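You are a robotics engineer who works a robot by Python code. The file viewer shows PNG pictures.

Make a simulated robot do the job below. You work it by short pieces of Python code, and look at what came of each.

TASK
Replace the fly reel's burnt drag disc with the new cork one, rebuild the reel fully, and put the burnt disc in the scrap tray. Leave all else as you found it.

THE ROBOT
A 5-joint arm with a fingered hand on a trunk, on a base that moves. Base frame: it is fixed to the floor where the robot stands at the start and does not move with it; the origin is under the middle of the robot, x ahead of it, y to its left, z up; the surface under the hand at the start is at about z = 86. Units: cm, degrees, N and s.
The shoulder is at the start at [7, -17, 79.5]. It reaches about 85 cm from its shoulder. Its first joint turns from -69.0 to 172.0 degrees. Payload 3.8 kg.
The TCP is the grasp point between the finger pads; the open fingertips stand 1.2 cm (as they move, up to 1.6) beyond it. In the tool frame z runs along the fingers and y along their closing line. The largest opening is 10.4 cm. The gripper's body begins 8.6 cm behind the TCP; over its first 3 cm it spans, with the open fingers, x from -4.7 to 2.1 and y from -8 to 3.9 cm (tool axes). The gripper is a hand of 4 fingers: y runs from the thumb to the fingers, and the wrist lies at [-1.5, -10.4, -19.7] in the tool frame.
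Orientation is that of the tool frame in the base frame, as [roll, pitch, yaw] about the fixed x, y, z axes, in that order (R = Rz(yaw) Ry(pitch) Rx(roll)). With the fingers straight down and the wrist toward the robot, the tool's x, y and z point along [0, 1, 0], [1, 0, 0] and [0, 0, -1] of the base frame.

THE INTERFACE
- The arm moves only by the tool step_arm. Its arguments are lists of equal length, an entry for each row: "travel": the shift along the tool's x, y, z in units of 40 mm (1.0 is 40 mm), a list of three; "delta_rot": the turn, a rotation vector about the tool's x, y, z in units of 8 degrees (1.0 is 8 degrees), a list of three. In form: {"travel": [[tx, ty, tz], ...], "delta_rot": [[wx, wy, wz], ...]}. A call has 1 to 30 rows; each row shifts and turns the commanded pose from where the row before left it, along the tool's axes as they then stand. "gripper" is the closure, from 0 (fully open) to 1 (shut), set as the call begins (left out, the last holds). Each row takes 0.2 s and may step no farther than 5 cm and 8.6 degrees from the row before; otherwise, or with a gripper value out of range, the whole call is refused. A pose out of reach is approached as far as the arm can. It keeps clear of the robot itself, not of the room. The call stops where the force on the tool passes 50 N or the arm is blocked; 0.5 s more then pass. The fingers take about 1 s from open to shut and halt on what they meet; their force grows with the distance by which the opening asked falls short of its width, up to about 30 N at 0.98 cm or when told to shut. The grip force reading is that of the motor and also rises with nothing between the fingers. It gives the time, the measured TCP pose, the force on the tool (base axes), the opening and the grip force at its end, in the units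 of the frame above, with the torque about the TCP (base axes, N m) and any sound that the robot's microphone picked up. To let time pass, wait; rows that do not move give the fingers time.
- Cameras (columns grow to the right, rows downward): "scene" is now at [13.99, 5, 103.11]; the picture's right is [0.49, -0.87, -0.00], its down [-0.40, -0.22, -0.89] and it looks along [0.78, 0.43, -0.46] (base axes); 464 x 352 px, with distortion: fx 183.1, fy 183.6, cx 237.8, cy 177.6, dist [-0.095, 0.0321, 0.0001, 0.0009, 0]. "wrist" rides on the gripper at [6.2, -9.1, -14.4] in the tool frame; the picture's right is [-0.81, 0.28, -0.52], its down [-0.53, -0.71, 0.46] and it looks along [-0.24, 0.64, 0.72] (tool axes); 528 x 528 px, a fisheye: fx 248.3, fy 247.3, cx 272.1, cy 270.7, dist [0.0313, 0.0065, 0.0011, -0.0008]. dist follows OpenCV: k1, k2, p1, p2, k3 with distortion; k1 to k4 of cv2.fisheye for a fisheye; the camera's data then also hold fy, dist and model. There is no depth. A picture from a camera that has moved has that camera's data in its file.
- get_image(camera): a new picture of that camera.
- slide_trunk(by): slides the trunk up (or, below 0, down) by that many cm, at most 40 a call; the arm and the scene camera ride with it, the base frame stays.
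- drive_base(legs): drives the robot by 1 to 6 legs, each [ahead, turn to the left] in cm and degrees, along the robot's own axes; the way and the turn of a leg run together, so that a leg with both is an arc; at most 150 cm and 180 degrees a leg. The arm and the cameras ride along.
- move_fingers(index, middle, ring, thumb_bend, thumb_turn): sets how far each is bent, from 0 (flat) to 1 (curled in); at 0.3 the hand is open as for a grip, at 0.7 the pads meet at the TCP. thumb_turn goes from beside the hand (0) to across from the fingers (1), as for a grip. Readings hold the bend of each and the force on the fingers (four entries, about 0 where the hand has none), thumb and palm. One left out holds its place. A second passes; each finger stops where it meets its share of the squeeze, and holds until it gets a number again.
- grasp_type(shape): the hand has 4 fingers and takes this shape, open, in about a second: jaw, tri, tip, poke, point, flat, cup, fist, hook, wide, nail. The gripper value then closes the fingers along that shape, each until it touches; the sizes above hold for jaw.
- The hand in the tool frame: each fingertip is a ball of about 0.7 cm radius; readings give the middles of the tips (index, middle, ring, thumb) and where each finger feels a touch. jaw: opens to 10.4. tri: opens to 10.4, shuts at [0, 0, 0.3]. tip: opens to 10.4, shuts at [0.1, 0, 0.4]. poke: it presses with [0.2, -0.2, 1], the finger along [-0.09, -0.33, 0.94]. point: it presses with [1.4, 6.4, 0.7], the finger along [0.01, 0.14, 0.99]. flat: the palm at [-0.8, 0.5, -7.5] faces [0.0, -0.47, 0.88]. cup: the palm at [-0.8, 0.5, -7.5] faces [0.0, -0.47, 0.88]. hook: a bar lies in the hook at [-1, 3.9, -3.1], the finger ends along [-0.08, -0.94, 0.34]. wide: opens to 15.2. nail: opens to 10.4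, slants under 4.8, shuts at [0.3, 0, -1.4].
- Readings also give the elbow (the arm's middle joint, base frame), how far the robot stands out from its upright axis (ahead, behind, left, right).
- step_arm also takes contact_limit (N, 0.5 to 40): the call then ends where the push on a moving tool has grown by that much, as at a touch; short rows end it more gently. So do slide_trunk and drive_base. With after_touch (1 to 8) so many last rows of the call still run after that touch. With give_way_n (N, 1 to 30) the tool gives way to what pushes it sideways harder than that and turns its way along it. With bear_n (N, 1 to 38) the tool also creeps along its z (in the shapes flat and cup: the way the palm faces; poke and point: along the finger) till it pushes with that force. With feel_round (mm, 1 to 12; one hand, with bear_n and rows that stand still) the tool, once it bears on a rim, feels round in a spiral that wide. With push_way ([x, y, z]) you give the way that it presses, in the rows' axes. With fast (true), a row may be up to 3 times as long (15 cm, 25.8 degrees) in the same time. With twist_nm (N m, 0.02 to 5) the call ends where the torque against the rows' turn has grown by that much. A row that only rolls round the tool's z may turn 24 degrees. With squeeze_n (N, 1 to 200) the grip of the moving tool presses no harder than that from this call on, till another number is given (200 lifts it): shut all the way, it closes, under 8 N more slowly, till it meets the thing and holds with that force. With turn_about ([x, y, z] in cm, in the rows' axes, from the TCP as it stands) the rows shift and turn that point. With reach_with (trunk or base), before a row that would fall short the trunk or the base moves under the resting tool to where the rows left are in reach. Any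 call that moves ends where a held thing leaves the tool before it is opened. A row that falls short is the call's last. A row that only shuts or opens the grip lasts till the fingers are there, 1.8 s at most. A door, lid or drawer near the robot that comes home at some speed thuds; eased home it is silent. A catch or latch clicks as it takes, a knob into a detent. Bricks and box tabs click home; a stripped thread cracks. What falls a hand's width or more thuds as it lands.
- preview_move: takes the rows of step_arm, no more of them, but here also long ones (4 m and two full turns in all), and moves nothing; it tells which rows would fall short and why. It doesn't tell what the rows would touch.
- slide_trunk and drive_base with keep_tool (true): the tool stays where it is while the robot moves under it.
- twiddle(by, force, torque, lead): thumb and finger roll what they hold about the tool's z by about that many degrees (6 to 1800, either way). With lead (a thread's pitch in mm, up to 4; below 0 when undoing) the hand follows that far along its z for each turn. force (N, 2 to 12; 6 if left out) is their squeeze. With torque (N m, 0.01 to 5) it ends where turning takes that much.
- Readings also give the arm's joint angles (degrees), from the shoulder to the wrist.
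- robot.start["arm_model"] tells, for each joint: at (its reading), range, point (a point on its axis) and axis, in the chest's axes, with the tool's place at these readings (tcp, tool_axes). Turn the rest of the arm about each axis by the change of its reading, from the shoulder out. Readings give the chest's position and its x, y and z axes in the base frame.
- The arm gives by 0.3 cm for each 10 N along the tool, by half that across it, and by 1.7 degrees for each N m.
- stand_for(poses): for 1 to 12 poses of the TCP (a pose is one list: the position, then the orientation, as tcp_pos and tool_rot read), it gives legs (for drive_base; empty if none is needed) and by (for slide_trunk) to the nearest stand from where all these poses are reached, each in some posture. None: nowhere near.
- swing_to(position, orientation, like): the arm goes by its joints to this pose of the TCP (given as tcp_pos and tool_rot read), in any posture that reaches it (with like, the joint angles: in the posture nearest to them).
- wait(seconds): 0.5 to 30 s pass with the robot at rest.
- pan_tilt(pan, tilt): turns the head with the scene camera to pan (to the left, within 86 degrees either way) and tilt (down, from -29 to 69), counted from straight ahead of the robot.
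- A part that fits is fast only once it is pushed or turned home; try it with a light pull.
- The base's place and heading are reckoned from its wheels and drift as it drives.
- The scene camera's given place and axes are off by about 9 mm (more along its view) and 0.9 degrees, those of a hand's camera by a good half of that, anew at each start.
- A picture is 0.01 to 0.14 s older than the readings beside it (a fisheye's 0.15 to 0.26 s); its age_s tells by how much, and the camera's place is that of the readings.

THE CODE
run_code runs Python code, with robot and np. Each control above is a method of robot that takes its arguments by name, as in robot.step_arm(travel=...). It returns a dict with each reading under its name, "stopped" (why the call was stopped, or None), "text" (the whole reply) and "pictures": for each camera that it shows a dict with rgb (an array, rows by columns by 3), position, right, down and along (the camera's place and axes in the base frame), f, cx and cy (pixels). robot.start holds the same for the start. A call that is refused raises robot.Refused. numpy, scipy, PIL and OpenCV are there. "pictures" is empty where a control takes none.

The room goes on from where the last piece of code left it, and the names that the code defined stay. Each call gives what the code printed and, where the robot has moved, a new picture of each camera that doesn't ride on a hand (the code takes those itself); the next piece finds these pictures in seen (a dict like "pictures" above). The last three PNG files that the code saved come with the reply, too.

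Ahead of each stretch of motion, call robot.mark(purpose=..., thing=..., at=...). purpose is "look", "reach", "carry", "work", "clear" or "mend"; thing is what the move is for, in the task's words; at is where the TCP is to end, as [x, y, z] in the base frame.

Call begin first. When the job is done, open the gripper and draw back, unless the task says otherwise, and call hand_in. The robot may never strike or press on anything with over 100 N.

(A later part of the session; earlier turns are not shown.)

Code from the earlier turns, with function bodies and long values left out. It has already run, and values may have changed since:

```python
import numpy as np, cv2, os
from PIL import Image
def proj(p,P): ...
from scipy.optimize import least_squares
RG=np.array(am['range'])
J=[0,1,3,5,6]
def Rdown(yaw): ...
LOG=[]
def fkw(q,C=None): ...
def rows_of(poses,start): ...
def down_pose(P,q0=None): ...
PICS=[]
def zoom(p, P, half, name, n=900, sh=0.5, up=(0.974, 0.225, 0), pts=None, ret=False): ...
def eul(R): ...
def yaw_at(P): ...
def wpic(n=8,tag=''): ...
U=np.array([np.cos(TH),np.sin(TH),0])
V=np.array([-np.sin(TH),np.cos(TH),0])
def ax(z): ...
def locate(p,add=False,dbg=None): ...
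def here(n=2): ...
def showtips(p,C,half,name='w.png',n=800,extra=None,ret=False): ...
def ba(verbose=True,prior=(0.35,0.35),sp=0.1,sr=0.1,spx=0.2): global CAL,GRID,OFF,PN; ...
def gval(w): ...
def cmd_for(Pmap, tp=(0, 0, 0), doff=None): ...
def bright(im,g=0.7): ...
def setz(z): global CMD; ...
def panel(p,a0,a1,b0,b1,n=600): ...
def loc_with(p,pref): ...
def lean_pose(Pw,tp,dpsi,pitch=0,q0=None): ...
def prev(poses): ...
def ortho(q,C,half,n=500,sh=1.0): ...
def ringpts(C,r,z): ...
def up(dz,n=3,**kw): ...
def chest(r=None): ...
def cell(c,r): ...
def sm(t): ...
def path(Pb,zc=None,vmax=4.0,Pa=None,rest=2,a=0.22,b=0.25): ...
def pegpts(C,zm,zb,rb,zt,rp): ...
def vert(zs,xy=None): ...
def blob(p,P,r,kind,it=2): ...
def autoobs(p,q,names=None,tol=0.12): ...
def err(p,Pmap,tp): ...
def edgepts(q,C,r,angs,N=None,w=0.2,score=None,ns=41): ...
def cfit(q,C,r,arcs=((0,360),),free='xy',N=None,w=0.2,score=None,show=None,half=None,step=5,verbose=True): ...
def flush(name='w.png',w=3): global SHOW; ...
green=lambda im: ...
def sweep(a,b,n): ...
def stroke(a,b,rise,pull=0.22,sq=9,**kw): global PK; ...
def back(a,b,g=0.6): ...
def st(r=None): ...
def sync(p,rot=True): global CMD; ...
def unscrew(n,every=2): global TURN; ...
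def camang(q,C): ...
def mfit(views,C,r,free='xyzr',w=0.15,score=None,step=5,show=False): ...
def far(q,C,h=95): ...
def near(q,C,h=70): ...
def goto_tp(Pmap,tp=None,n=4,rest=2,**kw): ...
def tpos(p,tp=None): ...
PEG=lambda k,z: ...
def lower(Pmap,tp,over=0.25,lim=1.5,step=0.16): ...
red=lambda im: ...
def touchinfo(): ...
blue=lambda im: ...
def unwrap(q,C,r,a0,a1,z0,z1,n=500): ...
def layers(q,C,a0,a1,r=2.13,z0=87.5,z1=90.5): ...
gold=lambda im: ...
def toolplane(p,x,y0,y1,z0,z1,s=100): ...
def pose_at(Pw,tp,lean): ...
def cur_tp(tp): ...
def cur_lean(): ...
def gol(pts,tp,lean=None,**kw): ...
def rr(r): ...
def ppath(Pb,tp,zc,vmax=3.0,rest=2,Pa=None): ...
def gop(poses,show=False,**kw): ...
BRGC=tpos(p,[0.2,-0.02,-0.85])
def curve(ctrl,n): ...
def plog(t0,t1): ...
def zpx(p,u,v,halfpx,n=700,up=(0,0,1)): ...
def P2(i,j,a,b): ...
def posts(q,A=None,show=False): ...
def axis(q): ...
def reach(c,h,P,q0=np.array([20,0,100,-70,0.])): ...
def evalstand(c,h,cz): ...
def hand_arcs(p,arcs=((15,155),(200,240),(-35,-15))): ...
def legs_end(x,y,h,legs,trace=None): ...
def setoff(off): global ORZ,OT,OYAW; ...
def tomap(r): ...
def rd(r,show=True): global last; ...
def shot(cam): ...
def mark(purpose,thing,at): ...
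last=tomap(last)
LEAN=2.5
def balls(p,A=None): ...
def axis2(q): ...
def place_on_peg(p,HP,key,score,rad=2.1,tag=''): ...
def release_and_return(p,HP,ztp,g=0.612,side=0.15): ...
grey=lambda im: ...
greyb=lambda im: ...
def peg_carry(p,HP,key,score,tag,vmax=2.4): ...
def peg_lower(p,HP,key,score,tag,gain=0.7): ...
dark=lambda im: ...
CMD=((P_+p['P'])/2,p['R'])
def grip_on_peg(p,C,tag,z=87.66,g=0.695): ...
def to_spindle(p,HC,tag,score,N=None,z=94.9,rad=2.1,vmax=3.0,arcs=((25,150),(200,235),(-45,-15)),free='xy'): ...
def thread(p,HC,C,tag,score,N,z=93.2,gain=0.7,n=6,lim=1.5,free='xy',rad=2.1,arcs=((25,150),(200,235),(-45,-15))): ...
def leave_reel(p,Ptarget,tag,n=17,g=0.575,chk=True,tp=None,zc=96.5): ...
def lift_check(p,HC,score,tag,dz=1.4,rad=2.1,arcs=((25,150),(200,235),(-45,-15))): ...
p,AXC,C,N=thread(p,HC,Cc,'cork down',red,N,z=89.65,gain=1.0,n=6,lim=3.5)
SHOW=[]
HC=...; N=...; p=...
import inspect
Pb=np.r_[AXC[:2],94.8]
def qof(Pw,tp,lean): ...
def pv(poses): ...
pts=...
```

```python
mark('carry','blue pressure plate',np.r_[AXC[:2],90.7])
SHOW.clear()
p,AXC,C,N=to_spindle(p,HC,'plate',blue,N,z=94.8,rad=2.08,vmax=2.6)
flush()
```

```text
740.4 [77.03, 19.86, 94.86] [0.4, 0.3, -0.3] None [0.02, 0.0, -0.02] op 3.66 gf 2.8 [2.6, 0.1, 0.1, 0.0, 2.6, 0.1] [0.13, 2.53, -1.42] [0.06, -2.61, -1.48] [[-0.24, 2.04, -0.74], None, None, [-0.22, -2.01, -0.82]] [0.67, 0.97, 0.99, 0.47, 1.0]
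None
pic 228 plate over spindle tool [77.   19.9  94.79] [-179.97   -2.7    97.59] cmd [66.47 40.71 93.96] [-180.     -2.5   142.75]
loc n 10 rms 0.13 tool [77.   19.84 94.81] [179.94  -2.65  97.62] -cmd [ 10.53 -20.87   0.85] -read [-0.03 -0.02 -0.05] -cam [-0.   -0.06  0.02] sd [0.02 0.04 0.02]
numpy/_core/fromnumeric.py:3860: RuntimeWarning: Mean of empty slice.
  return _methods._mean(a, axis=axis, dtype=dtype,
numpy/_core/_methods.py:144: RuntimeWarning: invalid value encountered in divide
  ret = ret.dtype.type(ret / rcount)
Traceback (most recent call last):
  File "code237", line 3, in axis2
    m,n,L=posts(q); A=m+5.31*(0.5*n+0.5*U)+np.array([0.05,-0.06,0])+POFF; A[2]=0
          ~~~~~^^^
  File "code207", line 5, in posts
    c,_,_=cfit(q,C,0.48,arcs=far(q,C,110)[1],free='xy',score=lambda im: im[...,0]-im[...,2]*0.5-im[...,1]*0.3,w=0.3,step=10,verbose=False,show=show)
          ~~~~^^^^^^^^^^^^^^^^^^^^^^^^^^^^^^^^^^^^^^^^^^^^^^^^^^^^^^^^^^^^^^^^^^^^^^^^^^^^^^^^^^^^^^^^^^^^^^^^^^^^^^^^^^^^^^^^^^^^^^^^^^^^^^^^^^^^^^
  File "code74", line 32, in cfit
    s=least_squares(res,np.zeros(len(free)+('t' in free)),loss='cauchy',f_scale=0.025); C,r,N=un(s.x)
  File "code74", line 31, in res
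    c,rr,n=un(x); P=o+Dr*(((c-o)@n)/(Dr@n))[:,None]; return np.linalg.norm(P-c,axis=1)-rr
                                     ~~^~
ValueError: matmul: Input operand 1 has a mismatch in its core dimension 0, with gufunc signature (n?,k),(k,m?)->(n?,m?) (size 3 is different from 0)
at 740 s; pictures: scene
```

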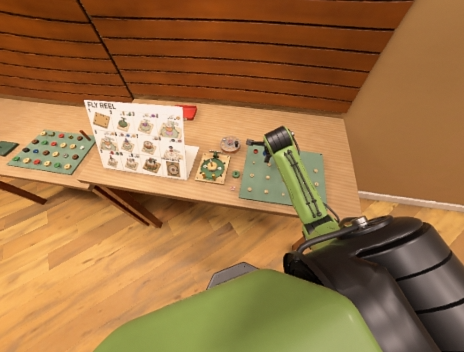

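```python
print(last['text'])
p=PICS[-1]; sync(p)
C,r_,N=cfit(p['q'],tpos(p,HC),2.08,arcs=hand_arcs(p,((25,150),(200,235),(-45,-15))),free='xyt',score=blue,w=0.3,show=True)
print((p['R'].T@(C-p['P'])).round(2)); flush()
```

```text
time: 740.4
tcp_pos: [77.17, 19.27, 94.86]
tool_rot: [-180.0, -2.6, 97.5]
contact_force: [0.4, 0.3, -0.3]
torque: [0.02, 0.0, -0.02]
opening: 3.66
gripper_force: 2.8
shape: nail
bend: [0.67, 0.97, 0.99, 0.47, 1.0]
finger forces: [2.6, 0.1, 0.1, 0.0, 2.6, 0.1]
fingertips: [[0.13, 2.53, -1.42], [-0.99, -0.37, -5.27], [-2.54, -0.53, -6.15], [0.06, -2.61, -1.48]]
touch: [[-0.24, 2.04, -0.74], -, -, [-0.22, -2.01, -0.82]]
joint angles: [10.5, 20.2, 0.0, 108.7, 0.0, -87.9, 38.8]
elbow: [49.7, -4.21, 103.43]
out of reach, approached as far as the arm can: row 6 (row 6: the arm can't take that pose from this posture; short by 2.6 cm and 4.0 degrees)
joints allow a turn about the tool's z of: [0.0, 0.0]
trunk travel left (down, up): [-79.7, 14.3]
robot x, y, heading: [18.51, 6.31, 43.5]
stands out: [57.6, 27.2, 30.9, 36.7]
chest position: [18.56, 5.8, 134.31]
chest axes: [[0.7252, 0.6886, 0.0], [-0.6886, 0.7252, 0.0005], [0.0004, -0.0004, 1.0]]
head pan, tilt: [-20.1, 58.1]
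circle [76.95 19.97 95.65] r 2.080 tilt [-3.   7.6] inl 34/38 rms 0.019
[ 0.17 -0.03 -0.83]
at 740 s; pictures: w.png
```

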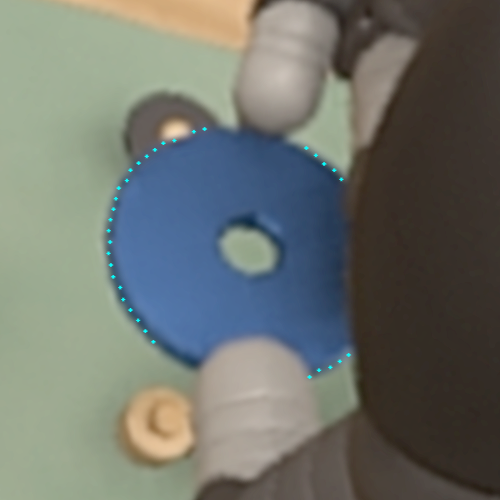

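```python
Pa=cur_tp(HC); Pb=np.r_[AXC[:2],94.8]; print(Pa)
for zl in (95.6,94.5,93.5,92.5):
  for n in (12,14,16):
    c1=Pa+0.3*(Pb-Pa); c1[2]=zl; c2=Pa+0.75*(Pb-Pa); c2[2]=96.2; c3=Pb+[0,0,1.0]
    pts=curve([Pa,c1,c2,c3,Pb],n)
    print(zl,n,min(qof(P,HC,LEAN)[3] for P in pts).round(1),pv([pose_at(P,HC,LEAN) for P in pts])[:150])
```

```text
[76.95 19.95 95.65]
95.6 12 -87.8 every row is in reach
95.6 14 -87.8 every row is in reach
95.6 16 -87.9 every row is in reach
94.5 12 -87.6 every row is in reach
94.5 14 -87.7 every row is in reach
94.5 16 -87.7 every row is in reach
93.5 12 -87.4 every row is in reach
93.5 14 -87.5 every row is in reach
93.5 16 -87.6 every row is in reach
92.5 12 -87.2 every row is in reach
92.5 14 -87.4 every row is in reach
92.5 16 -87.5 every row is in reach
at 740 s; pictures: scene
```

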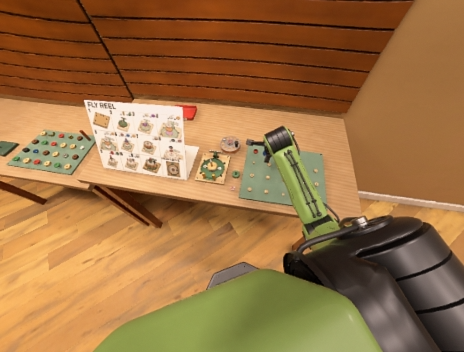

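```python
def at_spindle(p,HC,tag,score,N,rad,arcs=((25,150),(200,235),(-45,-15)),free='xy'):
    p2=wpic(tag=tag+' over spindle'); q=locate(p2); A=axis2(q)
    N0=None if N is None else p2['R']@p['R'].T@N
    C,r_,N1=cfit(q,tpos(p2,HC),rad,arcs=hand_arcs(p2,arcs),N=N0,free=free,score=score,w=0.3,show=True,half=4)
    print('in tool',(p2['R'].T@(C-p2['P'])).round(2),'err',(C-A).round(2))
    return p2,A,C,N1
c1=Pa+0.3*(Pb-Pa); c1[2]=94.8; c2=Pa+0.75*(Pb-Pa); c2[2]=96.2; c3=Pb+[0,0,1.0]
pts=curve([Pa,c1,c2,c3,Pb],13)
r=gol(pts+[Pb]*2,HC); rr(r); print(r['stopped'],[l for l in r['text'].split('\n') if 'reach' in l])
p,AXC,C,N=at_spindle(p,HC,'plate',blue,N,2.08); flush()
```

```text
744.3 [66.34, 40.63, 94.06] [0.1, 0.4, 0.3] [-0.11, 0.05, -0.33] [0.0, 0.0, 0.01] op 3.65 gf 2.8 [2.6, 0.0, 0.1, 0.0, 2.6, 0.0] [0.13, 2.53, -1.42] [0.06, -2.61, -1.48] [[-0.28, 2.07, -0.73], None, None, [-0.21, -2.01, -0.8]] [0.67, 0.97, 0.99, 0.47, 1.0]
None []
pic 229 plate over spindle tool [66.45 40.66 94.15] [-179.9    -2.56  142.63] cmd [66.47 40.71 93.96] [-180.     -2.5   142.75]
loc n 8 rms 0.11 tool [66.4  40.76 94.02] [179.84  -2.72 142.51] -cmd [-0.06  0.04  0.06] -read [ 0.06  0.13 -0.04] -cam [-0.05  0.1  -0.13] sd [0.02 0.02 0.01]
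axis [66.38 40.76  0.  ] L 4.18
circle [66.28 40.82 94.86] r 2.080 tilt [-7.5  3.2] inl 34/38 rms 0.021
in tool [ 0.17 -0.02 -0.83] err [-0.1   0.05 94.86]
at 744 s; pictures: scene, w.png
```

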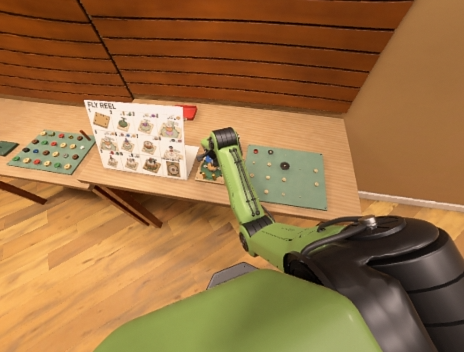

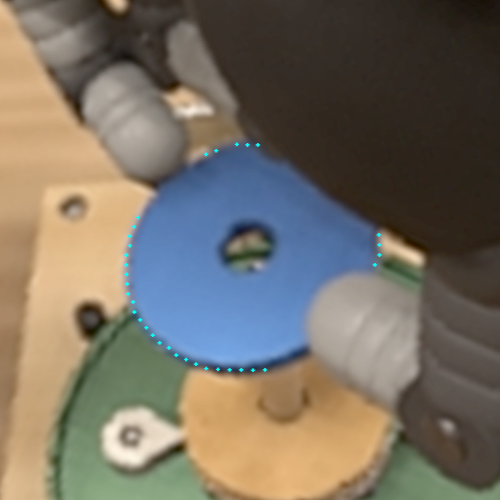

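```python
p,AXC,C,N=thread(p,HC,C,'plate on thread',blue,N,z=93.3,n=5,rad=2.08); flush()
```

```text
746.0 [66.47, 40.64, 92.55] [-1.3, -0.3, -0.6] [0.02, 0.11, -0.25] [0.03, -0.01, 0.0] op 3.65 gf 2.9 [2.5, 0.1, 0.1, 0.1, 2.6, 0.0] [0.13, 2.53, -1.42] [0.06, -2.61, -1.48] [[-0.31, 2.11, -0.76], None, None, [-0.26, -2.02, -0.81]] [0.67, 0.97, 0.99, 0.47, 1.0]
None
pic 230 plate on thread tool [66.63 40.65 92.52] [-179.78   -2.43  142.4 ] cmd [66.47 40.72 92.46] [-180.     -2.5   142.48]
loc n 8 rms 0.09 tool [66.53 40.66 92.44] [-179.93   -2.37  142.54] -cmd [ 0.06 -0.05 -0.02] -read [ 0.06  0.02 -0.11] -cam [-0.09  0.01 -0.08] sd [0.02 0.02 0.01]
axis [66.37 40.76  0.  ] L 4.15
circle [66.4  40.72 93.28] r 2.080 tilt [-7.5  3.2] inl 32/38 rms 0.021
in tool [ 0.18 -0.03 -0.83] err [ 0.04 -0.04 93.28]
at 746 s; pictures: scene, w.png
```

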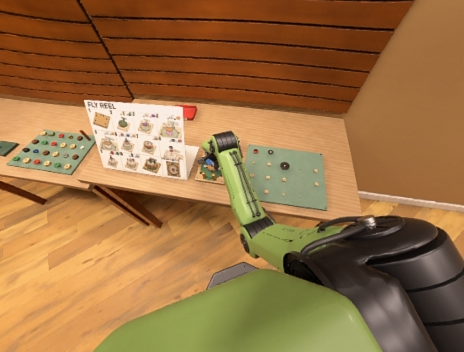

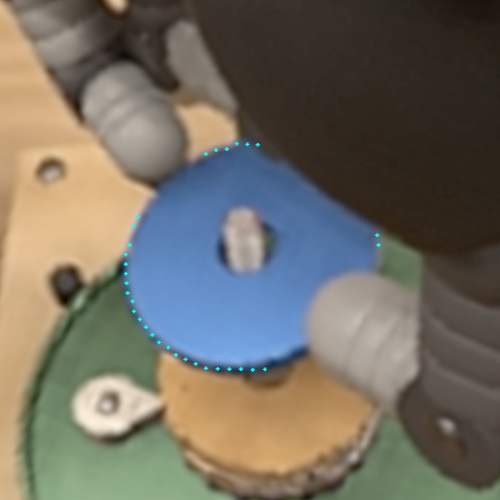

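```python
yd=p['R'][:,1]*[1,1,0]
p,AXC,C,N=thread(p,HC,C+0.06*yd,'plate seated',blue,N,z=89.97,n=9,lim=3.5,rad=2.08); flush()
```

```text
748.6 [66.39, 40.63, 89.07] [0.5, 1.2, 1.0] [0.71, 0.23, 0.3] [0.0, 0.0, -0.03] op 3.6 gf 2.6 [0.0, 0.3, 0.0, 0.1, 0.0, 0.0] [0.13, 2.53, -1.42] [0.06, -2.61, -1.48] None [0.67, 0.97, 0.99, 0.47, 1.0]
None
pic 231 plate seated tool [66.41 40.65 89.2 ] [-179.84   -2.42  142.06] cmd [66.48 40.66 89.13] [-180.    -2.5  141.8]
loc n 7 rms 0.10 tool [66.49 40.62 89.12] [-179.85   -2.39  142.02] -cmd [ 0.01 -0.03 -0.01] -read [ 0.1  -0.01  0.05] -cam [ 0.08 -0.02 -0.08] sd [0.02 0.02 0.01]
axis [66.35 40.76  0.  ] L 4.14
circle [66.37 40.77 89.96] r 2.080 tilt [-7.5  3.2] inl 28/38 rms 0.018
in tool [ 0.21  0.04 -0.83] err [ 0.02  0.   89.96]
at 749 s; pictures: scene, w.png
```

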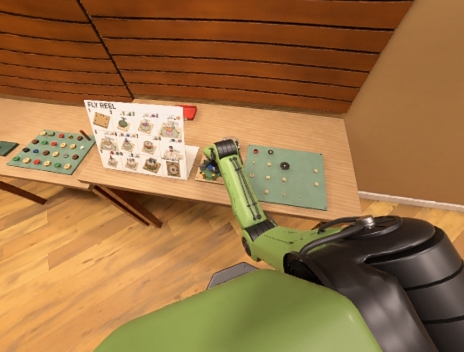

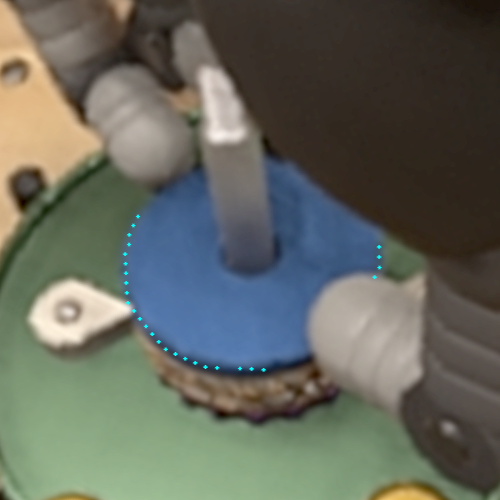

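```python
for i,q_ in enumerate(PICS):
    t=q_.get('tag','')
    if 'bear' in t or 'brg' in t:
        r=q_['r']; print(i,t,r['time'],'P',q_.get('P',np.zeros(3)).round(2),'op',r['opening'],r['shape'],'ff',[r['finger forces'][k] for k in (0,4)],r['fingertips'][0],r['fingertips'][3],r.get('touch'))
print(BRGC)
```

```text
70 bearing hover 391.5 P [66.49 40.86 94.72] op 3.63 nail ff [0.0, 0.0] [0.25, 2.47, -1.38] [0.2, -2.65, -1.55] None
71 bearing at 393.5 P [66.52 40.73 91.67] op 3.63 nail ff [0.1, 0.0] [0.25, 2.47, -1.38] [0.2, -2.65, -1.55] None
72 bearing gripped 395.8 P [66.65 40.77 91.78] op 0.52 nail ff [6.8, 3.2] [0.4, 0.69, -1.5] [0.23, -1.12, -1.59] [[-0.01, 0.18, -0.84], None, None, [0.11, -0.58, -1.06]]
85 bearing B gripped 426.4 P [66.31 40.64 89.16] op 1.04 nail ff [0.0, 0.0] [0.38, 1.14, -1.24] [0.26, -1.4, -1.45] None
86 bearing B gripped 2 426.4 P [66.31 40.64 89.16] op 1.04 nail ff [0.0, 0.0] [0.38, 1.14, -1.24] [0.26, -1.4, -1.45] None
87 bearing B gripped 3 427.9 P [66.27 40.67 89.21] op 0.93 nail ff [1.2, 0.0] [0.43, 1.13, -1.4] [0.15, -1.28, -1.52] [[0.13, 0.55, -0.79], None, None, None]
88 bearing B lifting 429.7 P [66.47 40.61 90.12] op 0.63 nail ff [7.2, 5.3] [0.31, 1.01, -1.37] [0.16, -1.25, -1.47] [[0.19, 0.64, -0.75], None, None, [0.16, -0.76, -0.78]]
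100 nail above bearing 456.6 P [66.57 40.85 89.73] op 2.94 nail ff [0.0, 0.0] [0.22, 2.22, -1.35] [0.24, -2.33, -1.46] None
101 bearing pinch 460.2 P [66.44 40.69 89.57] op 1.03 nail ff [0.3, 0.1] [0.44, 1.11, -1.52] [0.26, -1.39, -1.53] [[0.26, 0.37, -1.53], None, None, None]
102 bearing test 463.4 P [66.51 40.69 89.38] op 1.63 nail ff [0.0, 0.2] [0.34, 1.61, -1.3] [0.13, -1.57, -1.49] None
103 bearing light 465.9 P [66.51 40.69 89.39] op 1.61 nail ff [1.4, 1.4] [0.35, 1.53, -1.38] [0.13, -1.57, -1.49] [[0.05, 0.95, -0.94], None, None, [0.23, -1.01, -1.05]]
104 bearing lifted 467.5 P [66.52 40.68 90.48] op 1.54 nail ff [0.8, 0.7] [0.35, 1.53, -1.38] [0.13, -1.57, -1.49] [[-0.15, 0.98, -0.8], None, None, [0.11, -0.97, -0.86]]
105 bearing lifted 469.4 P [66.51 40.67 91.24] op 1.54 nail ff [2.1, 2.1] [0.35, 1.53, -1.38] [0.26, -1.59, -1.52] [[-0.06, 0.97, -0.81], None, None, [0.07, -1.01, -0.82]]
106 bearing over bench 472.0 P [63.75 34.14 94.96] op 1.54 nail ff [2.1, 2.1] [0.35, 1.53, -1.38] [0.26, -1.59, -1.52] [[-0.16, 1.03, -0.87], None, None, [-0.13, -0.97, -0.78]]
107 bearing over bench 474.0 P [61.23 28.75 86.61] op 1.54 nail ff [2.0, 2.0] [0.35, 1.53, -1.38] [0.26, -1.59, -1.52] [[-0.25, 1.0, -0.79], None, None, [-0.1, -0.99, -0.86]]
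108 bearing on bench 476.5 P [61.23 28.8  85.49] op 1.57 nail ff [2.3, 2.3] [0.35, 1.53, -1.38] [0.26, -1.59, -1.52] [[-0.04, 0.96, -0.89], None, None, [0.03, -1.05, -0.86]]
109 bearing B left 479.1 P [61.29 28.84 89.73] op 9.31 tip ff [0.0, 0.0] [-0.02, 5.68, 0.33] [0.09, -5.81, 0.21] None
[61.22 28.93 86.35]
at 749 s; pictures: none, as the robot has not moved
```

```python
def resample(a,n,k=0.9):
    a=np.array(a); s=np.r_[0,np.cumsum(np.linalg.norm(np.diff(a,axis=0),axis=1)+1e-9)]
    x=np.arange(1,n+1)/n; ss=(k*sm(x)+(1-k)*x)*s[-1]
    return [np.array([np.interp(v_,s,a[:,i]) for i in range(3)]) for v_ in ss]
def bez(ctrl,n=200):
    from scipy.special import comb
    c=np.array(ctrl,float); tt=np.linspace(0,1,n)[:,None]; m=len(c)-1
    return sum(comb(m,i)*tt**i*(1-tt)**(m-i)*c[i] for i in range(m+1))
def short(r): 
    l=[l for l in r['text'].split('\n') if 'out of reach' in l]
    if l or r['stopped']: print('!!',r['stopped'],l)
    return bool(l) or bool(r['stopped'])
TPB=np.array([0.1,-0.02,-0.82])
sync(p); Pa=cur_tp(TPB); Pm=np.r_[Pa[:2],94.5]; Pb=np.r_[BRGC[:2],87.7]
a=np.vstack([np.linspace(Pa,Pm,40),bez([Pm,Pm+[0,0,1.6],Pm+0.3*(Pb-Pm)*[1,1,0]+[0,0,1.5],Pm+0.9*(Pb-Pm)*[1,1,0]+[0,0,-1],Pb+[0,0,2.5],Pb])])
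pts=[Pa+[0,0,0.03]]+resample(a,17)+[Pb]*2
for P in pts: print(P.round(2),qof(P,TPB,LEAN).round(1))
print(pv([pose_at(P,TPB,LEAN) for P in pts]))
```

```text
[66.43 40.65 89.97] [ 18.4  -7.3  88.6 -70.6  -7.3]
[66.43 40.65 90.26] [ 18.5  -7.3  89.  -71.2  -7.4]
[66.43 40.65 90.93] [ 18.8  -7.4  90.  -72.4  -7.4]
[66.43 40.65 91.9 ] [ 19.2  -7.4  91.4 -74.3  -7.6]
[66.43 40.65 93.13] [ 19.8  -7.6  93.1 -76.5  -7.7]
[66.43 40.65 94.58] [ 20.6  -7.7  94.9 -79.2  -7.8]
[65.92 39.5  95.37] [ 19.2  -7.4  98.9 -81.7  -7.6]
[65.22 37.93 95.29] [ 16.5  -7.  102.7 -82.8  -7. ]
[64.51 36.32 94.91] [ 13.7  -6.4 106.1 -83.3  -6.2]
[63.8  34.75 94.34] [ 10.7  -5.8 109.1 -83.1  -5.3]
[63.14 33.25 93.6 ] [  7.7  -5.1 111.5 -82.4  -4.3]
[62.54 31.89 92.73] [  4.9  -4.5 113.2 -81.2  -3.3]
[62.02 30.73 91.74] [  2.3  -3.9 114.2 -79.6  -2.3]
[61.63 29.84 90.67] [  0.2  -3.4 114.3 -77.6  -1.5]
[61.38 29.28 89.61] [ -1.4  -3.  113.8 -75.5  -0.9]
[61.26 29.01 88.68] [ -2.3  -2.9 112.8 -73.6  -0.6]
[61.22 28.93 88.02] [ -2.7  -2.8 111.9 -72.2  -0.4]
[61.22 28.93 87.7 ] [ -2.8  -2.8 111.4 -71.6  -0.4]
[61.22 28.93 87.7 ] [ -2.8  -2.8 111.4 -71.6  -0.4]
[61.22 28.93 87.7 ] [ -2.8  -2.8 111.4 -71.6  -0.4]
every row is in reach
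at 749 s; pictures: scene
```

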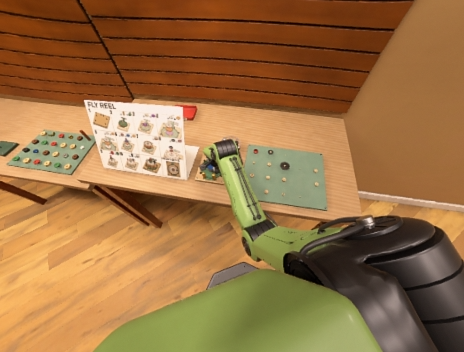

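```python
mark('reach','lower ball bearing',np.r_[BRGC[:2],85.4])
r=gol(pts,TPB,gripper=0.61,squeeze_n=10); rr(r); short(r)
p=wpic(tag='over lower bearing'); q=locate(p)
SHOW.append(bright(zoom(q,BRGC,4,None,500,ret=True)[0]))
C,r_,N=cfit(q,BRGC,0.98,arcs=far(q,BRGC,100)[1],free='xy',score=greyb,w=0.3,show=True)
flush()
```

```text
752.7 [61.25, 28.86, 86.95] [0.6, -0.6, 0.9] [0.07, 0.07, -0.51] [-0.02, 0.0, 0.02] op 4.02 gf 0.0 [0.0, 0.2, 0.1, 0.0, 0.1, 0.0] [0.14, 2.74, -1.41] [0.07, -2.8, -1.5] None [0.64, 0.93, 0.95, 0.43, 1.0]
pic 232 over lower bearing tool [61.31 28.91 86.8 ] [179.62  -2.48 133.64] cmd [61.28 28.89 86.88] [-180.     -2.5   133.78]
loc n 5 rms 0.36 tool [61.22 28.87 86.81] [179.65  -2.59 133.77] -cmd [-0.06 -0.03 -0.07] -read [-0.03  0.01 -0.14] -cam [-0.09 -0.04  0.01] sd [0.03 0.02 0.01]
circle [61.35 28.99 86.35] r 0.980 tilt [0. 0.] inl 37/40 rms 0.023
at 753 s; pictures: scene, w.png
```

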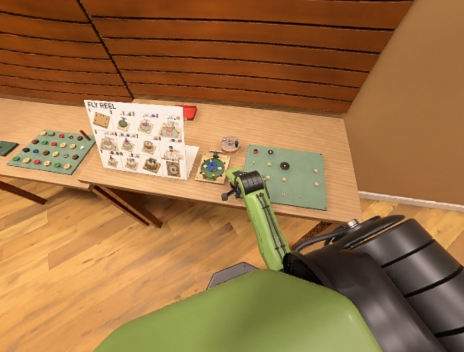

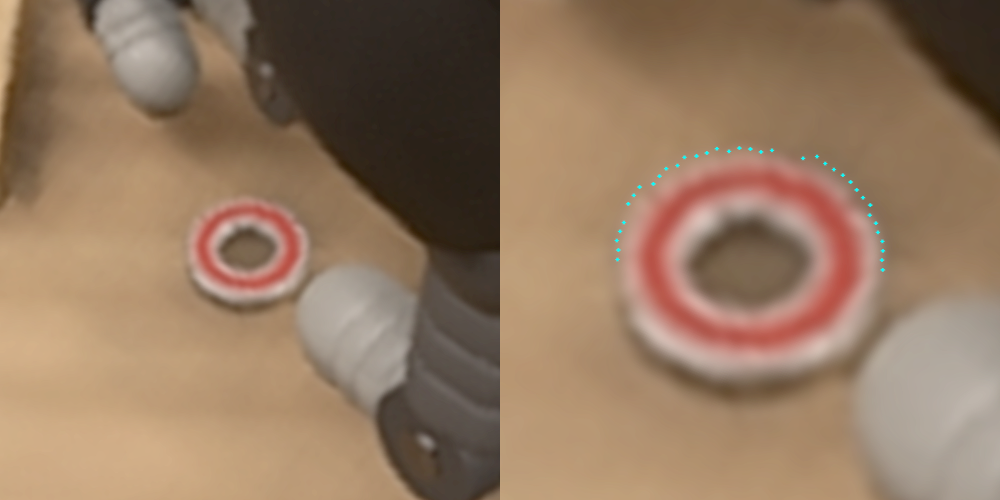

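```python
def ringc(q,C,r0=0.72,half=1.3):
    g=np.linspace(-half,half,131); X,Y=np.meshgrid(g,g); C=np.array(C,float)
    for it in range(3):
        Q=C+X[...,None]*[1,0,0]+Y[...,None]*[0,1,0]
        uv=proj(q,Q).astype(np.float32); im=cv2.remap(q['rgb'],uv[...,0],uv[...,1],cv2.INTER_CUBIC).astype(float)
        s=np.clip(im[...,0]-1.6*im[...,1]+0.0*im[...,2],0,None); s[np.hypot(X,Y)>1.15]=0
        m=s>0.35*s.max(); w=np.sqrt(s[m])
        f=lambda x:(np.hypot(X[m]-x[0],Y[m]-x[1])-x[2])*w
        x=least_squares(f,[0,0,r0]).x; C[:2]+=x[:2]
    return C,x[2]
for k in (109,232):
    qq=PICS[k].get('q') or locate(PICS[k])
    for z in (86.2,86.35,86.5,86.65): 
        c,r_=ringc(qq,np.r_[61.3,28.95,z]); print(k,c.round(3),round(r_,3))
for k in (104,105,106,107,108):
    qq=PICS[k]['q']; 
    for dz in (-0.8,-1.0):
        c,r_=ringc(qq,tpos(PICS[k],[0.05,0,dz])); print(k,dz,(PICS[k]['R'].T@(c-PICS[k]['P'])).round(2),round(r_,3))
```

```text
109 [61.36 28.87 86.2 ] 0.728
109 [61.29 28.92 86.35] 0.722
109 [61.22 28.97 86.5 ] 0.717
109 [61.15 29.02 86.65] 0.711
232 [61.39 29.   86.2 ] 0.733
232 [61.29 28.98 86.35] 0.725
232 [61.18 28.96 86.5 ] 0.718
232 [61.08 28.93 86.65] 0.711
104 -0.8 [ 0.22 -0.01 -0.79] 0.724
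104 -1.0 [ 0.31 -0.13 -0.98] 0.714
105 -0.8 [ 0.22  0.02 -0.79] 0.728
105 -1.0 [ 0.3  -0.11 -0.98] 0.718
106 -0.8 [ 0.22 -0.09 -0.79] 0.787
106 -1.0 [ 0.3  -0.22 -0.98] 0.776
107 -0.8 [ 0.22 -0.1  -0.79] 0.79
107 -1.0 [ 0.3  -0.23 -0.98] 0.779
108 -0.8 [ 0.17  0.09 -0.79] 0.735
108 -1.0 [ 0.25 -0.04 -0.98] 0.725
at 753 s; pictures: none, as the robot has not moved
```

```python
BC=np.array([61.23,28.96,86.45]); TPB=np.array([0.15,-0.02,-0.98])
sync(p); Pa=cur_tp(TPB); Pb=np.r_[(Pa+0.9*(BC-Pa))[:2],86.47]
r=gol(curve([Pa,np.r_[Pb[:2],Pa[2]-0.3],Pb],4)+[Pb]*2,TPB,gripper=0.75,squeeze_n=3); rr(r); short(r)
p=wpic(tag='at lower bearing'); q=locate(p)
c,r_=ringc(q,BC); print(c,r_,(p['R'].T@(c-p['P'])).round(2))
SHOW.append(bright(zoom(q,BC,3,None,500,ret=True)[0])); flush()
```

```text
754.0 [61.47, 28.84, 85.62] [-0.4, 0.8, -0.4] [0.21, 0.16, 0.33] [-0.02, 0.01, -0.02] op 2.64 gf 0.1 [0.0, 0.0, 0.0, 0.1, 0.5, 0.1] [0.18, 2.0, -1.31] [0.26, -2.08, -1.42] [None, None, None, [-0.68, -4.65, -1.42]] [0.71, 0.93, 0.95, 0.5, 1.0]
pic 233 at lower bearing tool [61.27 28.98 85.6 ] [-179.83   -2.47  133.54] cmd [61.31 28.89 85.48] [-180.     -2.5   133.63]
loc n 3 rms 0.35 tool [61.33 28.89 85.55] [-179.87   -2.42  133.58] -cmd [ 0.02 -0.    0.06] -read [-0.14  0.05 -0.07] -cam [ 0.06 -0.09 -0.05] sd [0.04 0.04 0.03]
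[61.21 28.95 86.45] 0.7192022805052305 [ 0.16 -0.05 -0.89]
at 754 s; pictures: scene, w.png
```

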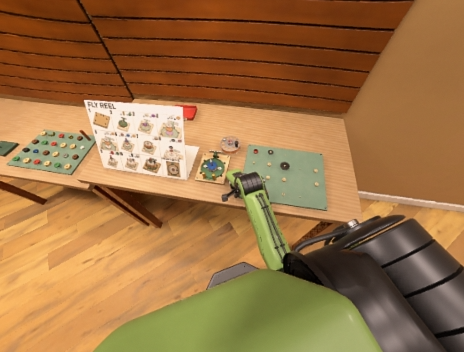

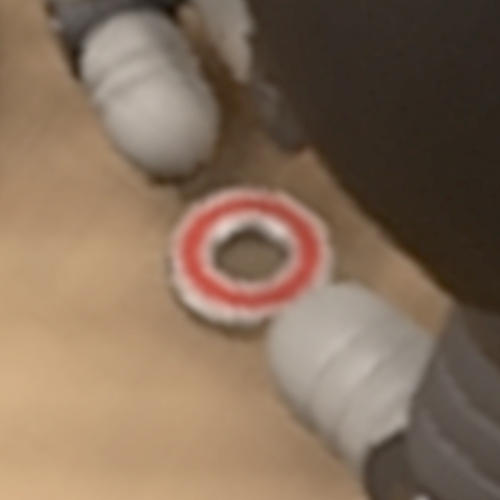

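```python
T=p['P']+p['R']@np.array([-0.68,-4.65,-1.42]); print(T, proj(q,T))
im=cv2.resize(bright(p['rgb']),None,fx=2,fy=2,interpolation=cv2.INTER_CUBIC); u,v=proj(q,T)*2; cv2.circle(im,(int(u),int(v)),5,(0,255,255),1)
Image.fromarray(im).save('a.png')
print([ (l['time'],l['finger forces'][4],l.get('touch')) for l in LOG if l.get('touch') and l['touch'][3] is not None and l['touch'][3][1]<-3][-8:])
```

```text
[58.48 25.15 86.95] [270.66 377.62]
[(421.3, 1.3, [None, None, None, [-0.82, -5.28, -1.77]]), (754.0, 0.5, [None, None, None, [-0.68, -4.65, -1.42]])]
at 754 s; pictures: a.png
```

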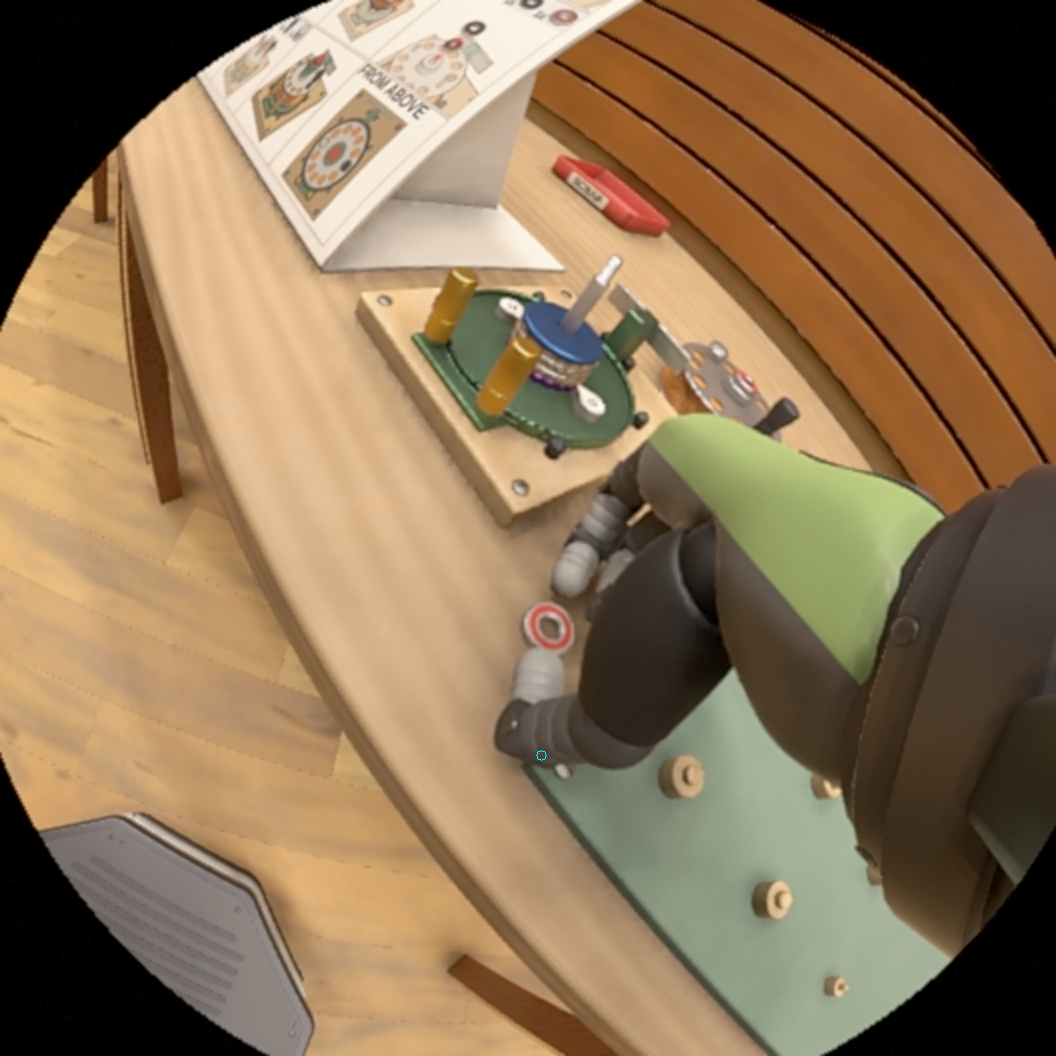

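```python
SHOW.clear()
for k in (231,229,109):
    qq=PICS[k]['q']; im=bright(ortho(qq,np.r_[T[:2],87.0],4,500)); cv2.circle(im,(250,250),4,(0,255,255),1)
    for i in range(-3,4): cv2.line(im,(250+int(i*62.5),0),(250+int(i*62.5),12),(0,0,0),1); cv2.line(im,(0,250+int(i*62.5)),(12,250+int(i*62.5)),(0,0,0),1)
    SHOW.append(im)
flush()
for l in (2.5,4,6,8): 
    P_,R_=pose_at(BC,TPB,l); T2=P_+R_@np.array([-0.68,-4.65,-1.42]); print(l,eul(R_),((T2-T)@U).round(2),((T2-T)@V).round(2),T2[2].round(2),qof(BC,TPB,l).round(1))
```

```text
2.5 [-180.     -2.5   133.62] -0.01 0.0 86.85 [ -3.2  -2.6 108.9 -68.7  -0.2]
4 [180.   -4.  131.4] -0.12 0.13 86.83 [ -3.4  -2.5 109.  -68.4   2.5]
6 [180.    -6.   128.49] -0.27 0.31 86.8 [ -3.8  -2.3 109.1 -68.    6.2]
8 [-180.     -8.    125.62] -0.4 0.49 86.77 [ -4.1  -2.1 109.2 -67.4   9.8]
at 754 s; pictures: w.png
```

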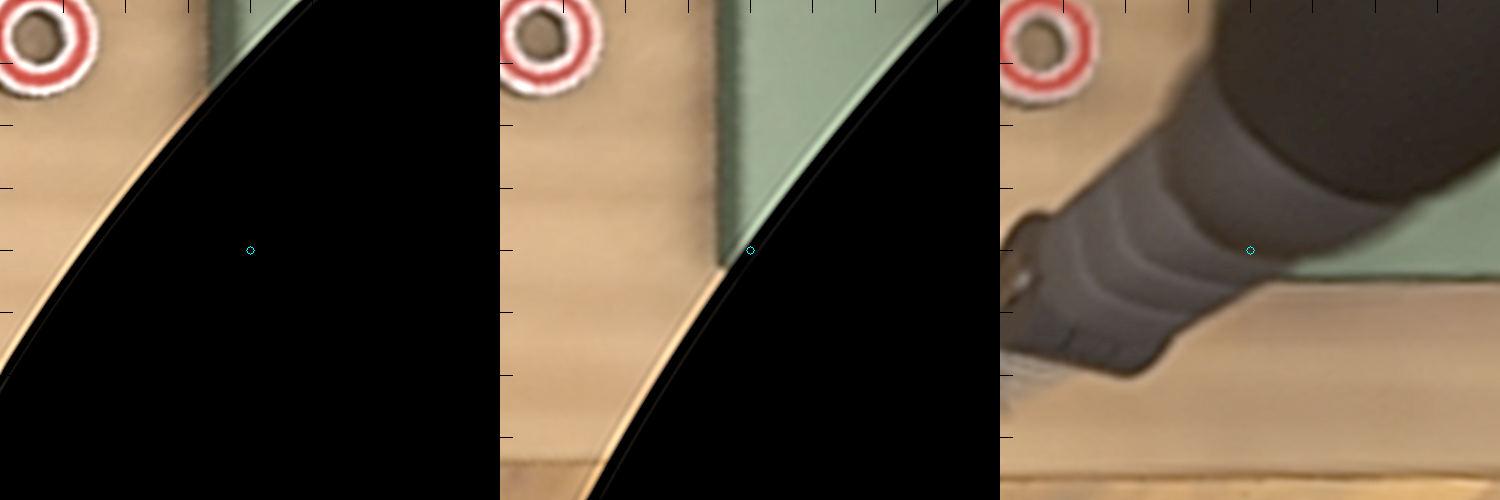

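```python
sync(p); Pa=cur_tp(TPB); Pb=np.r_[(Pa+0.5*(c-Pa))[:2],86.45]
r=gol([Pa+(Pb-Pa)*f for f in (0.3,0.7,1,1,1)],TPB,lean=[2.8,3.2,3.5,3.5,3.5],gripper=0.875,squeeze_n=3); rr(r); short(r)
p=wpic(tag='lower bearing pinched'); q=locate(p)
c,r_=ringc(q,BC); print(c,r_,(p['R'].T@(c-p['P'])).round(2))
SHOW.append(bright(zoom(q,BC,3,None,500,ret=True)[0])); flush()
```

```text
755.5 [61.31, 28.96, 85.51] [-0.1, 0.0, 1.3] [0.24, -0.2, 0.75] [-0.02, -0.01, -0.02] op 1.48 gf 3.0 [3.4, 0.0, 0.0, 0.0, 3.5, 0.2] [0.26, 1.4, -1.39] [0.2, -1.56, -1.45] [[-0.02, 0.88, -0.92], None, None, [-0.16, -1.0, -0.78]] [0.73, 0.96, 0.98, 0.5, 1.0]
pic 234 lower bearing pinched tool [61.29 29.06 85.54] [179.78  -3.4  132.34] cmd [61.31 28.9  85.46] [-180.     -3.5   132.13]
loc n 4 rms 0.35 tool [61.23 28.91 85.42] [179.69  -3.43 132.24] -cmd [-0.08  0.   -0.04] -read [-0.08 -0.05 -0.09] -cam [-0.06 -0.16 -0.12] sd [0.04 0.04 0.03]
[61.08 28.85 86.45] 0.7175402324700205 [ 0.11 -0.14 -1.02]
at 755 s; pictures: scene, w.png
```

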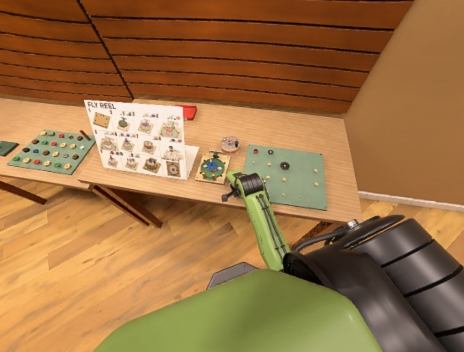

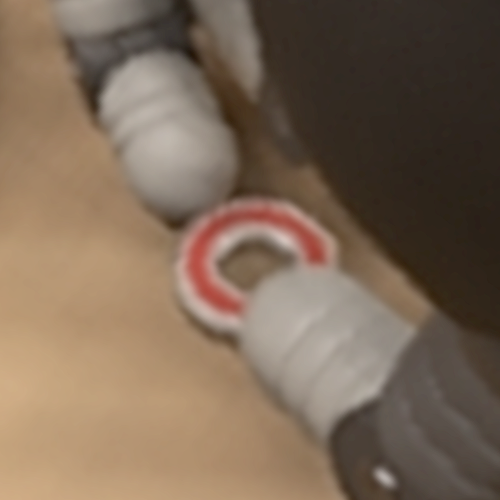

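```python
mark('carry','lower ball bearing',np.r_[AXC[:2],89.5])
sync(p); Pa=cur_tp(TPB); Pb=Pa+[0,0,1.8]
r=gol(curve([Pa,Pb],4)+[Pb]*1,TPB,lean=3.5); rr(r); short(r)
p=wpic(tag='lower bearing lifted'); q=locate(p)
for dz in (-0.85,-0.95):
    c,r_=ringc(q,tpos(p,[0.1,0,dz])); print(c,r_,(p['R'].T@(c-p['P'])).round(2))
SHOW.append(bright(zoom(q,c,3,None,500,ret=True)[0])); flush()
```

```text
756.7 [61.29, 29.07, 87.4] [-0.1, 0.3, 0.1] None [0.0, -0.03, 0.0] op 1.47 gf 2.6 [2.8, 0.1, 0.0, 0.0, 2.9, 0.1] [0.26, 1.4, -1.39] [0.2, -1.56, -1.45] [[-0.12, 0.85, -0.78], None, None, [-0.12, -0.96, -0.87]] [0.73, 0.97, 0.99, 0.5, 1.0]
pic 235 lower bearing lifted tool [61.34 29.05 87.33] [-179.81   -3.51  132.26] cmd [61.22 28.9  87.22] [180.    -3.5  132.38]
loc n 4 rms 0.36 tool [61.26 28.98 87.07] [-179.83   -3.52  132.21] -cmd [ 0.04  0.07 -0.15] -read [-0.03 -0.09 -0.33] -cam [-0.08 -0.07 -0.26] sd [0.04 0.02 0.02]
[61.23 28.96 87.92] 0.7378948104221436 [ 0.05 -0.04 -0.85]
[61.16 28.94 88.02] 0.732804654758245 [ 0.1  -0.1  -0.95]
at 757 s; pictures: scene, w.png
```

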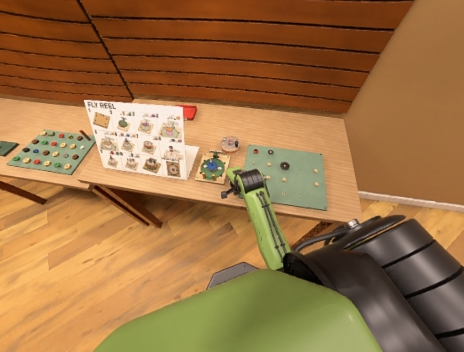

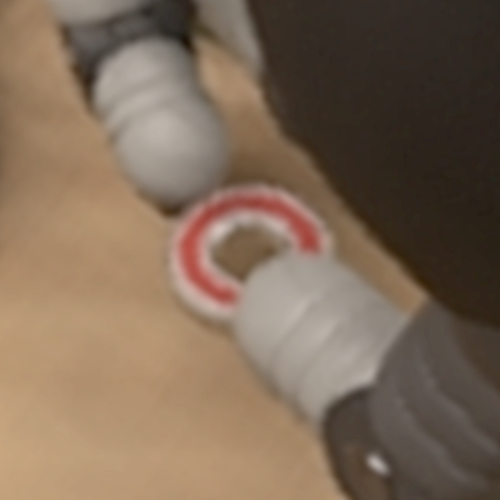

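```python
HB=np.array([0.07,-0.06,-0.89])
Pa=cur_tp(HB); Pb=np.r_[AXC[:2],95.05]; d=(Pb-Pa)*[1,1,0]
a=bez([Pa,Pa+[0,0,2.5],Pa+0.1*d+[0,0,5.6],Pa+0.7*d+[0,0,8.4],Pb+[0,0,1.0],Pb])
pts=resample(a,14)+[Pb]*2
print([qof(P,HB,3.5)[2].round(0) for P in pts],[P.round(1) for P in pts])
r=gol(pts,HB,lean=3.5); rr(r); short(r)
p=wpic(tag='lower bearing over spindle'); q=locate(p); AXC=axis2(q)
c,r_=ringc(q,tpos(p,HB)); print(c,r_,(p['R'].T@(c-p['P'])).round(2),'err',(c-AXC).round(2))
SHOW.append(bright(zoom(q,c-[0,0,1],4,None,600,ret=True)[0])); flush()
```

```text
[np.float64(113.0), np.float64(114.0), np.float64(115.0), np.float64(115.0), np.float64(114.0), np.float64(113.0), np.float64(111.0), np.float64(109.0), np.float64(106.0), np.float64(103.0), np.float64(100.0), np.float64(98.0), np.float64(96.0), np.float64(95.0), np.float64(95.0), np.float64(95.0)] [array([61.2, 28.9, 88.5]), array([61.2, 29. , 89.2]), array([61.4, 29.3, 90.2]), array([61.6, 30. , 91.3]), array([62.1, 31. , 92.3]), array([62.6, 32.2, 93.3]), array([63.2, 33.6, 94.1]), array([63.9, 35. , 94.7]), array([64.5, 36.5, 95.2]), array([65.1, 37.8, 95.5]), array([65.6, 39. , 95.7]), array([66. , 40. , 95.6]), array([66.3, 40.6, 95.3]), array([66.4, 40.8, 95. ]), array([66.4, 40.8, 95. ]), array([66.4, 40.8, 95. ])]
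759.9 [66.75, 40.75, 94.0] [0.1, 0.3, -0.5] [0.1, -0.04, -0.22] [-0.01, -0.02, 0.04] op 1.47 gf 2.9 [2.7, 0.1, 0.0, 0.0, 2.7, 0.1] [0.26, 1.4, -1.39] [0.2, -1.56, -1.45] [[-0.1, 0.88, -0.79], None, None, [-0.14, -0.94, -0.83]] [0.73, 0.97, 0.99, 0.5, 1.0]
pic 236 lower bearing over spindle tool [66.68 40.88 94.  ] [-179.62   -3.53  141.11] cmd [66.4  40.8  94.16] [180.    -3.5  141.44]
loc n 8 rms 0.09 tool [66.64 40.88 94.14] [-179.77   -3.48  141.23] -cmd [ 0.24  0.08 -0.02] -read [-0.11  0.13  0.14] -cam [-0.04 -0.    0.13] sd [0.02 0.02 0.01]
axis [66.38 40.77  0.  ] L 4.16
[66.57 40.84 95.03] 0.745262497211632 [ 0.08 -0.08 -0.89] err [ 0.19  0.07 95.03]
at 760 s; pictures: scene, w.png
```

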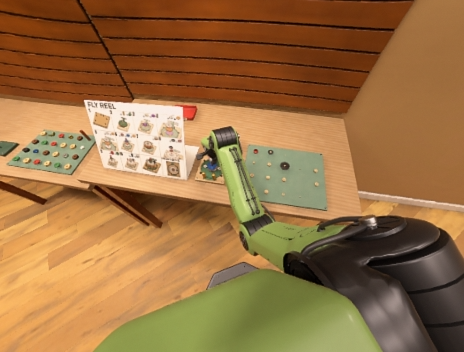

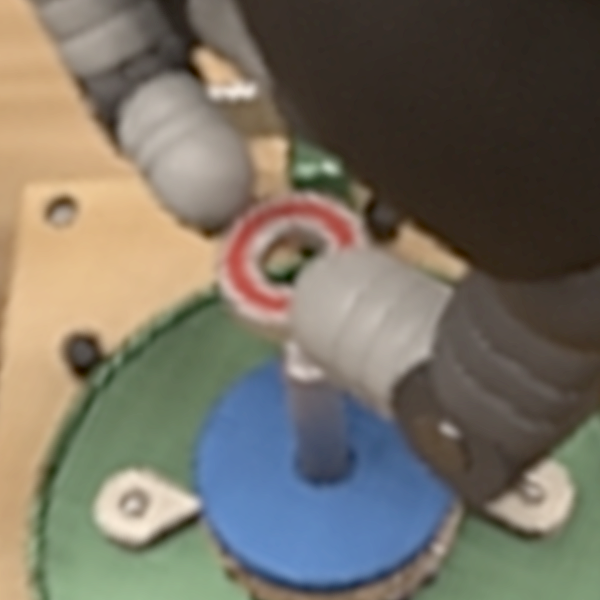

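```python
Cp,_,_=cfit(q,np.r_[AXC[:2],89.89],2.08,arcs=far(q,np.r_[AXC[:2],89.89],110)[1],free='z',score=blue,w=0.2)
def bstep(p,c,z,tag,gain=0.75,n=5,lim=1.5):
    sync(p); Pa=cur_tp(HB); xy=Pa[:2]-gain*(c-AXC)[:2]
    pts=[np.r_[xy,Pa[2]-0.1]]+curve([np.r_[xy,Pa[2]-0.1],np.r_[xy,z]],n)
    r=gol(pts+[pts[-1]]*2,HB,lean=3.5,contact_limit=lim); rr(r); short(r)
    p=wpic(tag=tag); q=locate(p); A=axis2(q)
    c,r_=ringc(q,tpos(p,HB)); print(c,r_,(p['R'].T@(c-p['P'])).round(2),'err',(c-A).round(2))
    SHOW.append(bright(zoom(q,c-[0,0,0.5],3.5,None,600,ret=True)[0]))
    return p,A,c
p,AXC,c=bstep(p,c,93.75,'lower bearing on thread'); flush()
```

```text
circle [66.38 40.77 89.86] r 2.080 tilt [0. 0.] inl 17/44 rms 0.017
761.7 [66.41, 40.9, 92.86] [0.0, -0.2, 0.1] [-0.1, 0.22, -0.09] [0.01, -0.01, -0.02] op 1.47 gf 3.4 [2.6, 0.0, 0.0, 0.0, 2.7, 0.0] [0.26, 1.4, -1.39] [0.2, -1.56, -1.45] [[-0.14, 0.95, -0.75], None, None, [-0.16, -0.99, -0.88]] [0.73, 0.97, 0.99, 0.5, 1.0]
pic 237 lower bearing on thread tool [66.33 40.85 92.91] [179.95  -3.43 141.28] cmd [66.5  40.83 92.86] [-180.     -3.5   141.11]
loc n 8 rms 0.10 tool [66.38 40.82 92.85] [179.83  -3.45 141.28] -cmd [-0.12 -0.01 -0.01] -read [-0.03 -0.08 -0.01] -cam [ 0.05 -0.02 -0.06] sd [0.02 0.02 0.01]
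axis [66.37 40.77  0.  ] L 4.15
[66.3  40.77 93.74] 0.748684006874431 [ 0.09 -0.09 -0.89] err [-0.06  0.   93.74]
at 762 s; pictures: scene, w.png
```

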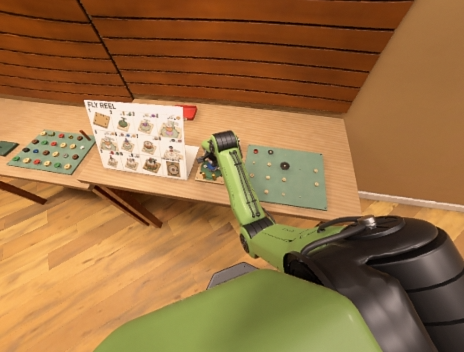

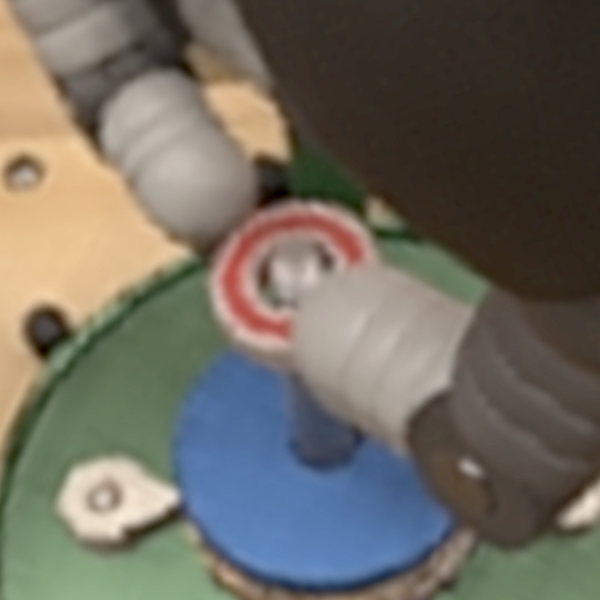

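```python
def bstep(p,c,z,tag,gain=0.75,n=5,lim=1.5,lean=3.0):
    sync(p); Pa=cur_tp(HB); xy=Pa[:2]-gain*(c-AXC)[:2]
    pts=[np.r_[xy,Pa[2]-0.1]]+curve([np.r_[xy,Pa[2]-0.1],np.r_[xy,z]],n)
    r=gol(pts+[pts[-1]]*2,HB,lean=lean,contact_limit=lim); rr(r); short(r)
    p=wpic(tag=tag); q=locate(p); A=axis2(q)
    c,r_=ringc(q,tpos(p,HB)); print(c,r_,(p['R'].T@(c-p['P'])).round(2),'err',(c-A).round(2))
    SHOW.append(bright(zoom(q,c-[0,0,0.5],3.5,None,600,ret=True)[0]))
    return p,A,c
p,AXC,c=bstep(p,c,90.55,'lower bearing down',gain=0.6,n=9,lim=3.0); flush()
```

```text
764.3 [66.41, 40.85, 89.69] [1.7, 0.0, 0.8] [0.62, -0.68, 0.34] [0.0, 0.01, 0.0] op 1.49 gf 2.7 [2.9, 0.8, 0.0, 0.1, 2.8, 0.0] [0.36, 1.49, -1.34] [0.2, -1.56, -1.45] [[-0.03, 0.85, -0.78], [-0.24, -0.07, -3.35], None, [-0.14, -0.99, -0.82]] [0.73, 0.97, 0.99, 0.5, 1.0]
pic 238 lower bearing down tool [66.46 40.96 89.81] [-179.84   -2.99  141.19] cmd [66.43 40.81 89.66] [180.    -3.   141.38]
loc n 7 rms 0.10 tool [66.46 40.85 89.69] [-179.92   -3.12  141.29] -cmd [0.03 0.03 0.03] -read [ 0.05 -0.   -0.  ] -cam [-0.   -0.11 -0.12] sd [0.02 0.02 0.01]
axis [66.33 40.79  0.  ] L 4.14
[66.35 40.83 90.58] 0.7442906182617136 [ 0.12 -0.08 -0.89] err [ 0.02  0.04 90.58]
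at 764 s; pictures: scene, w.png
```

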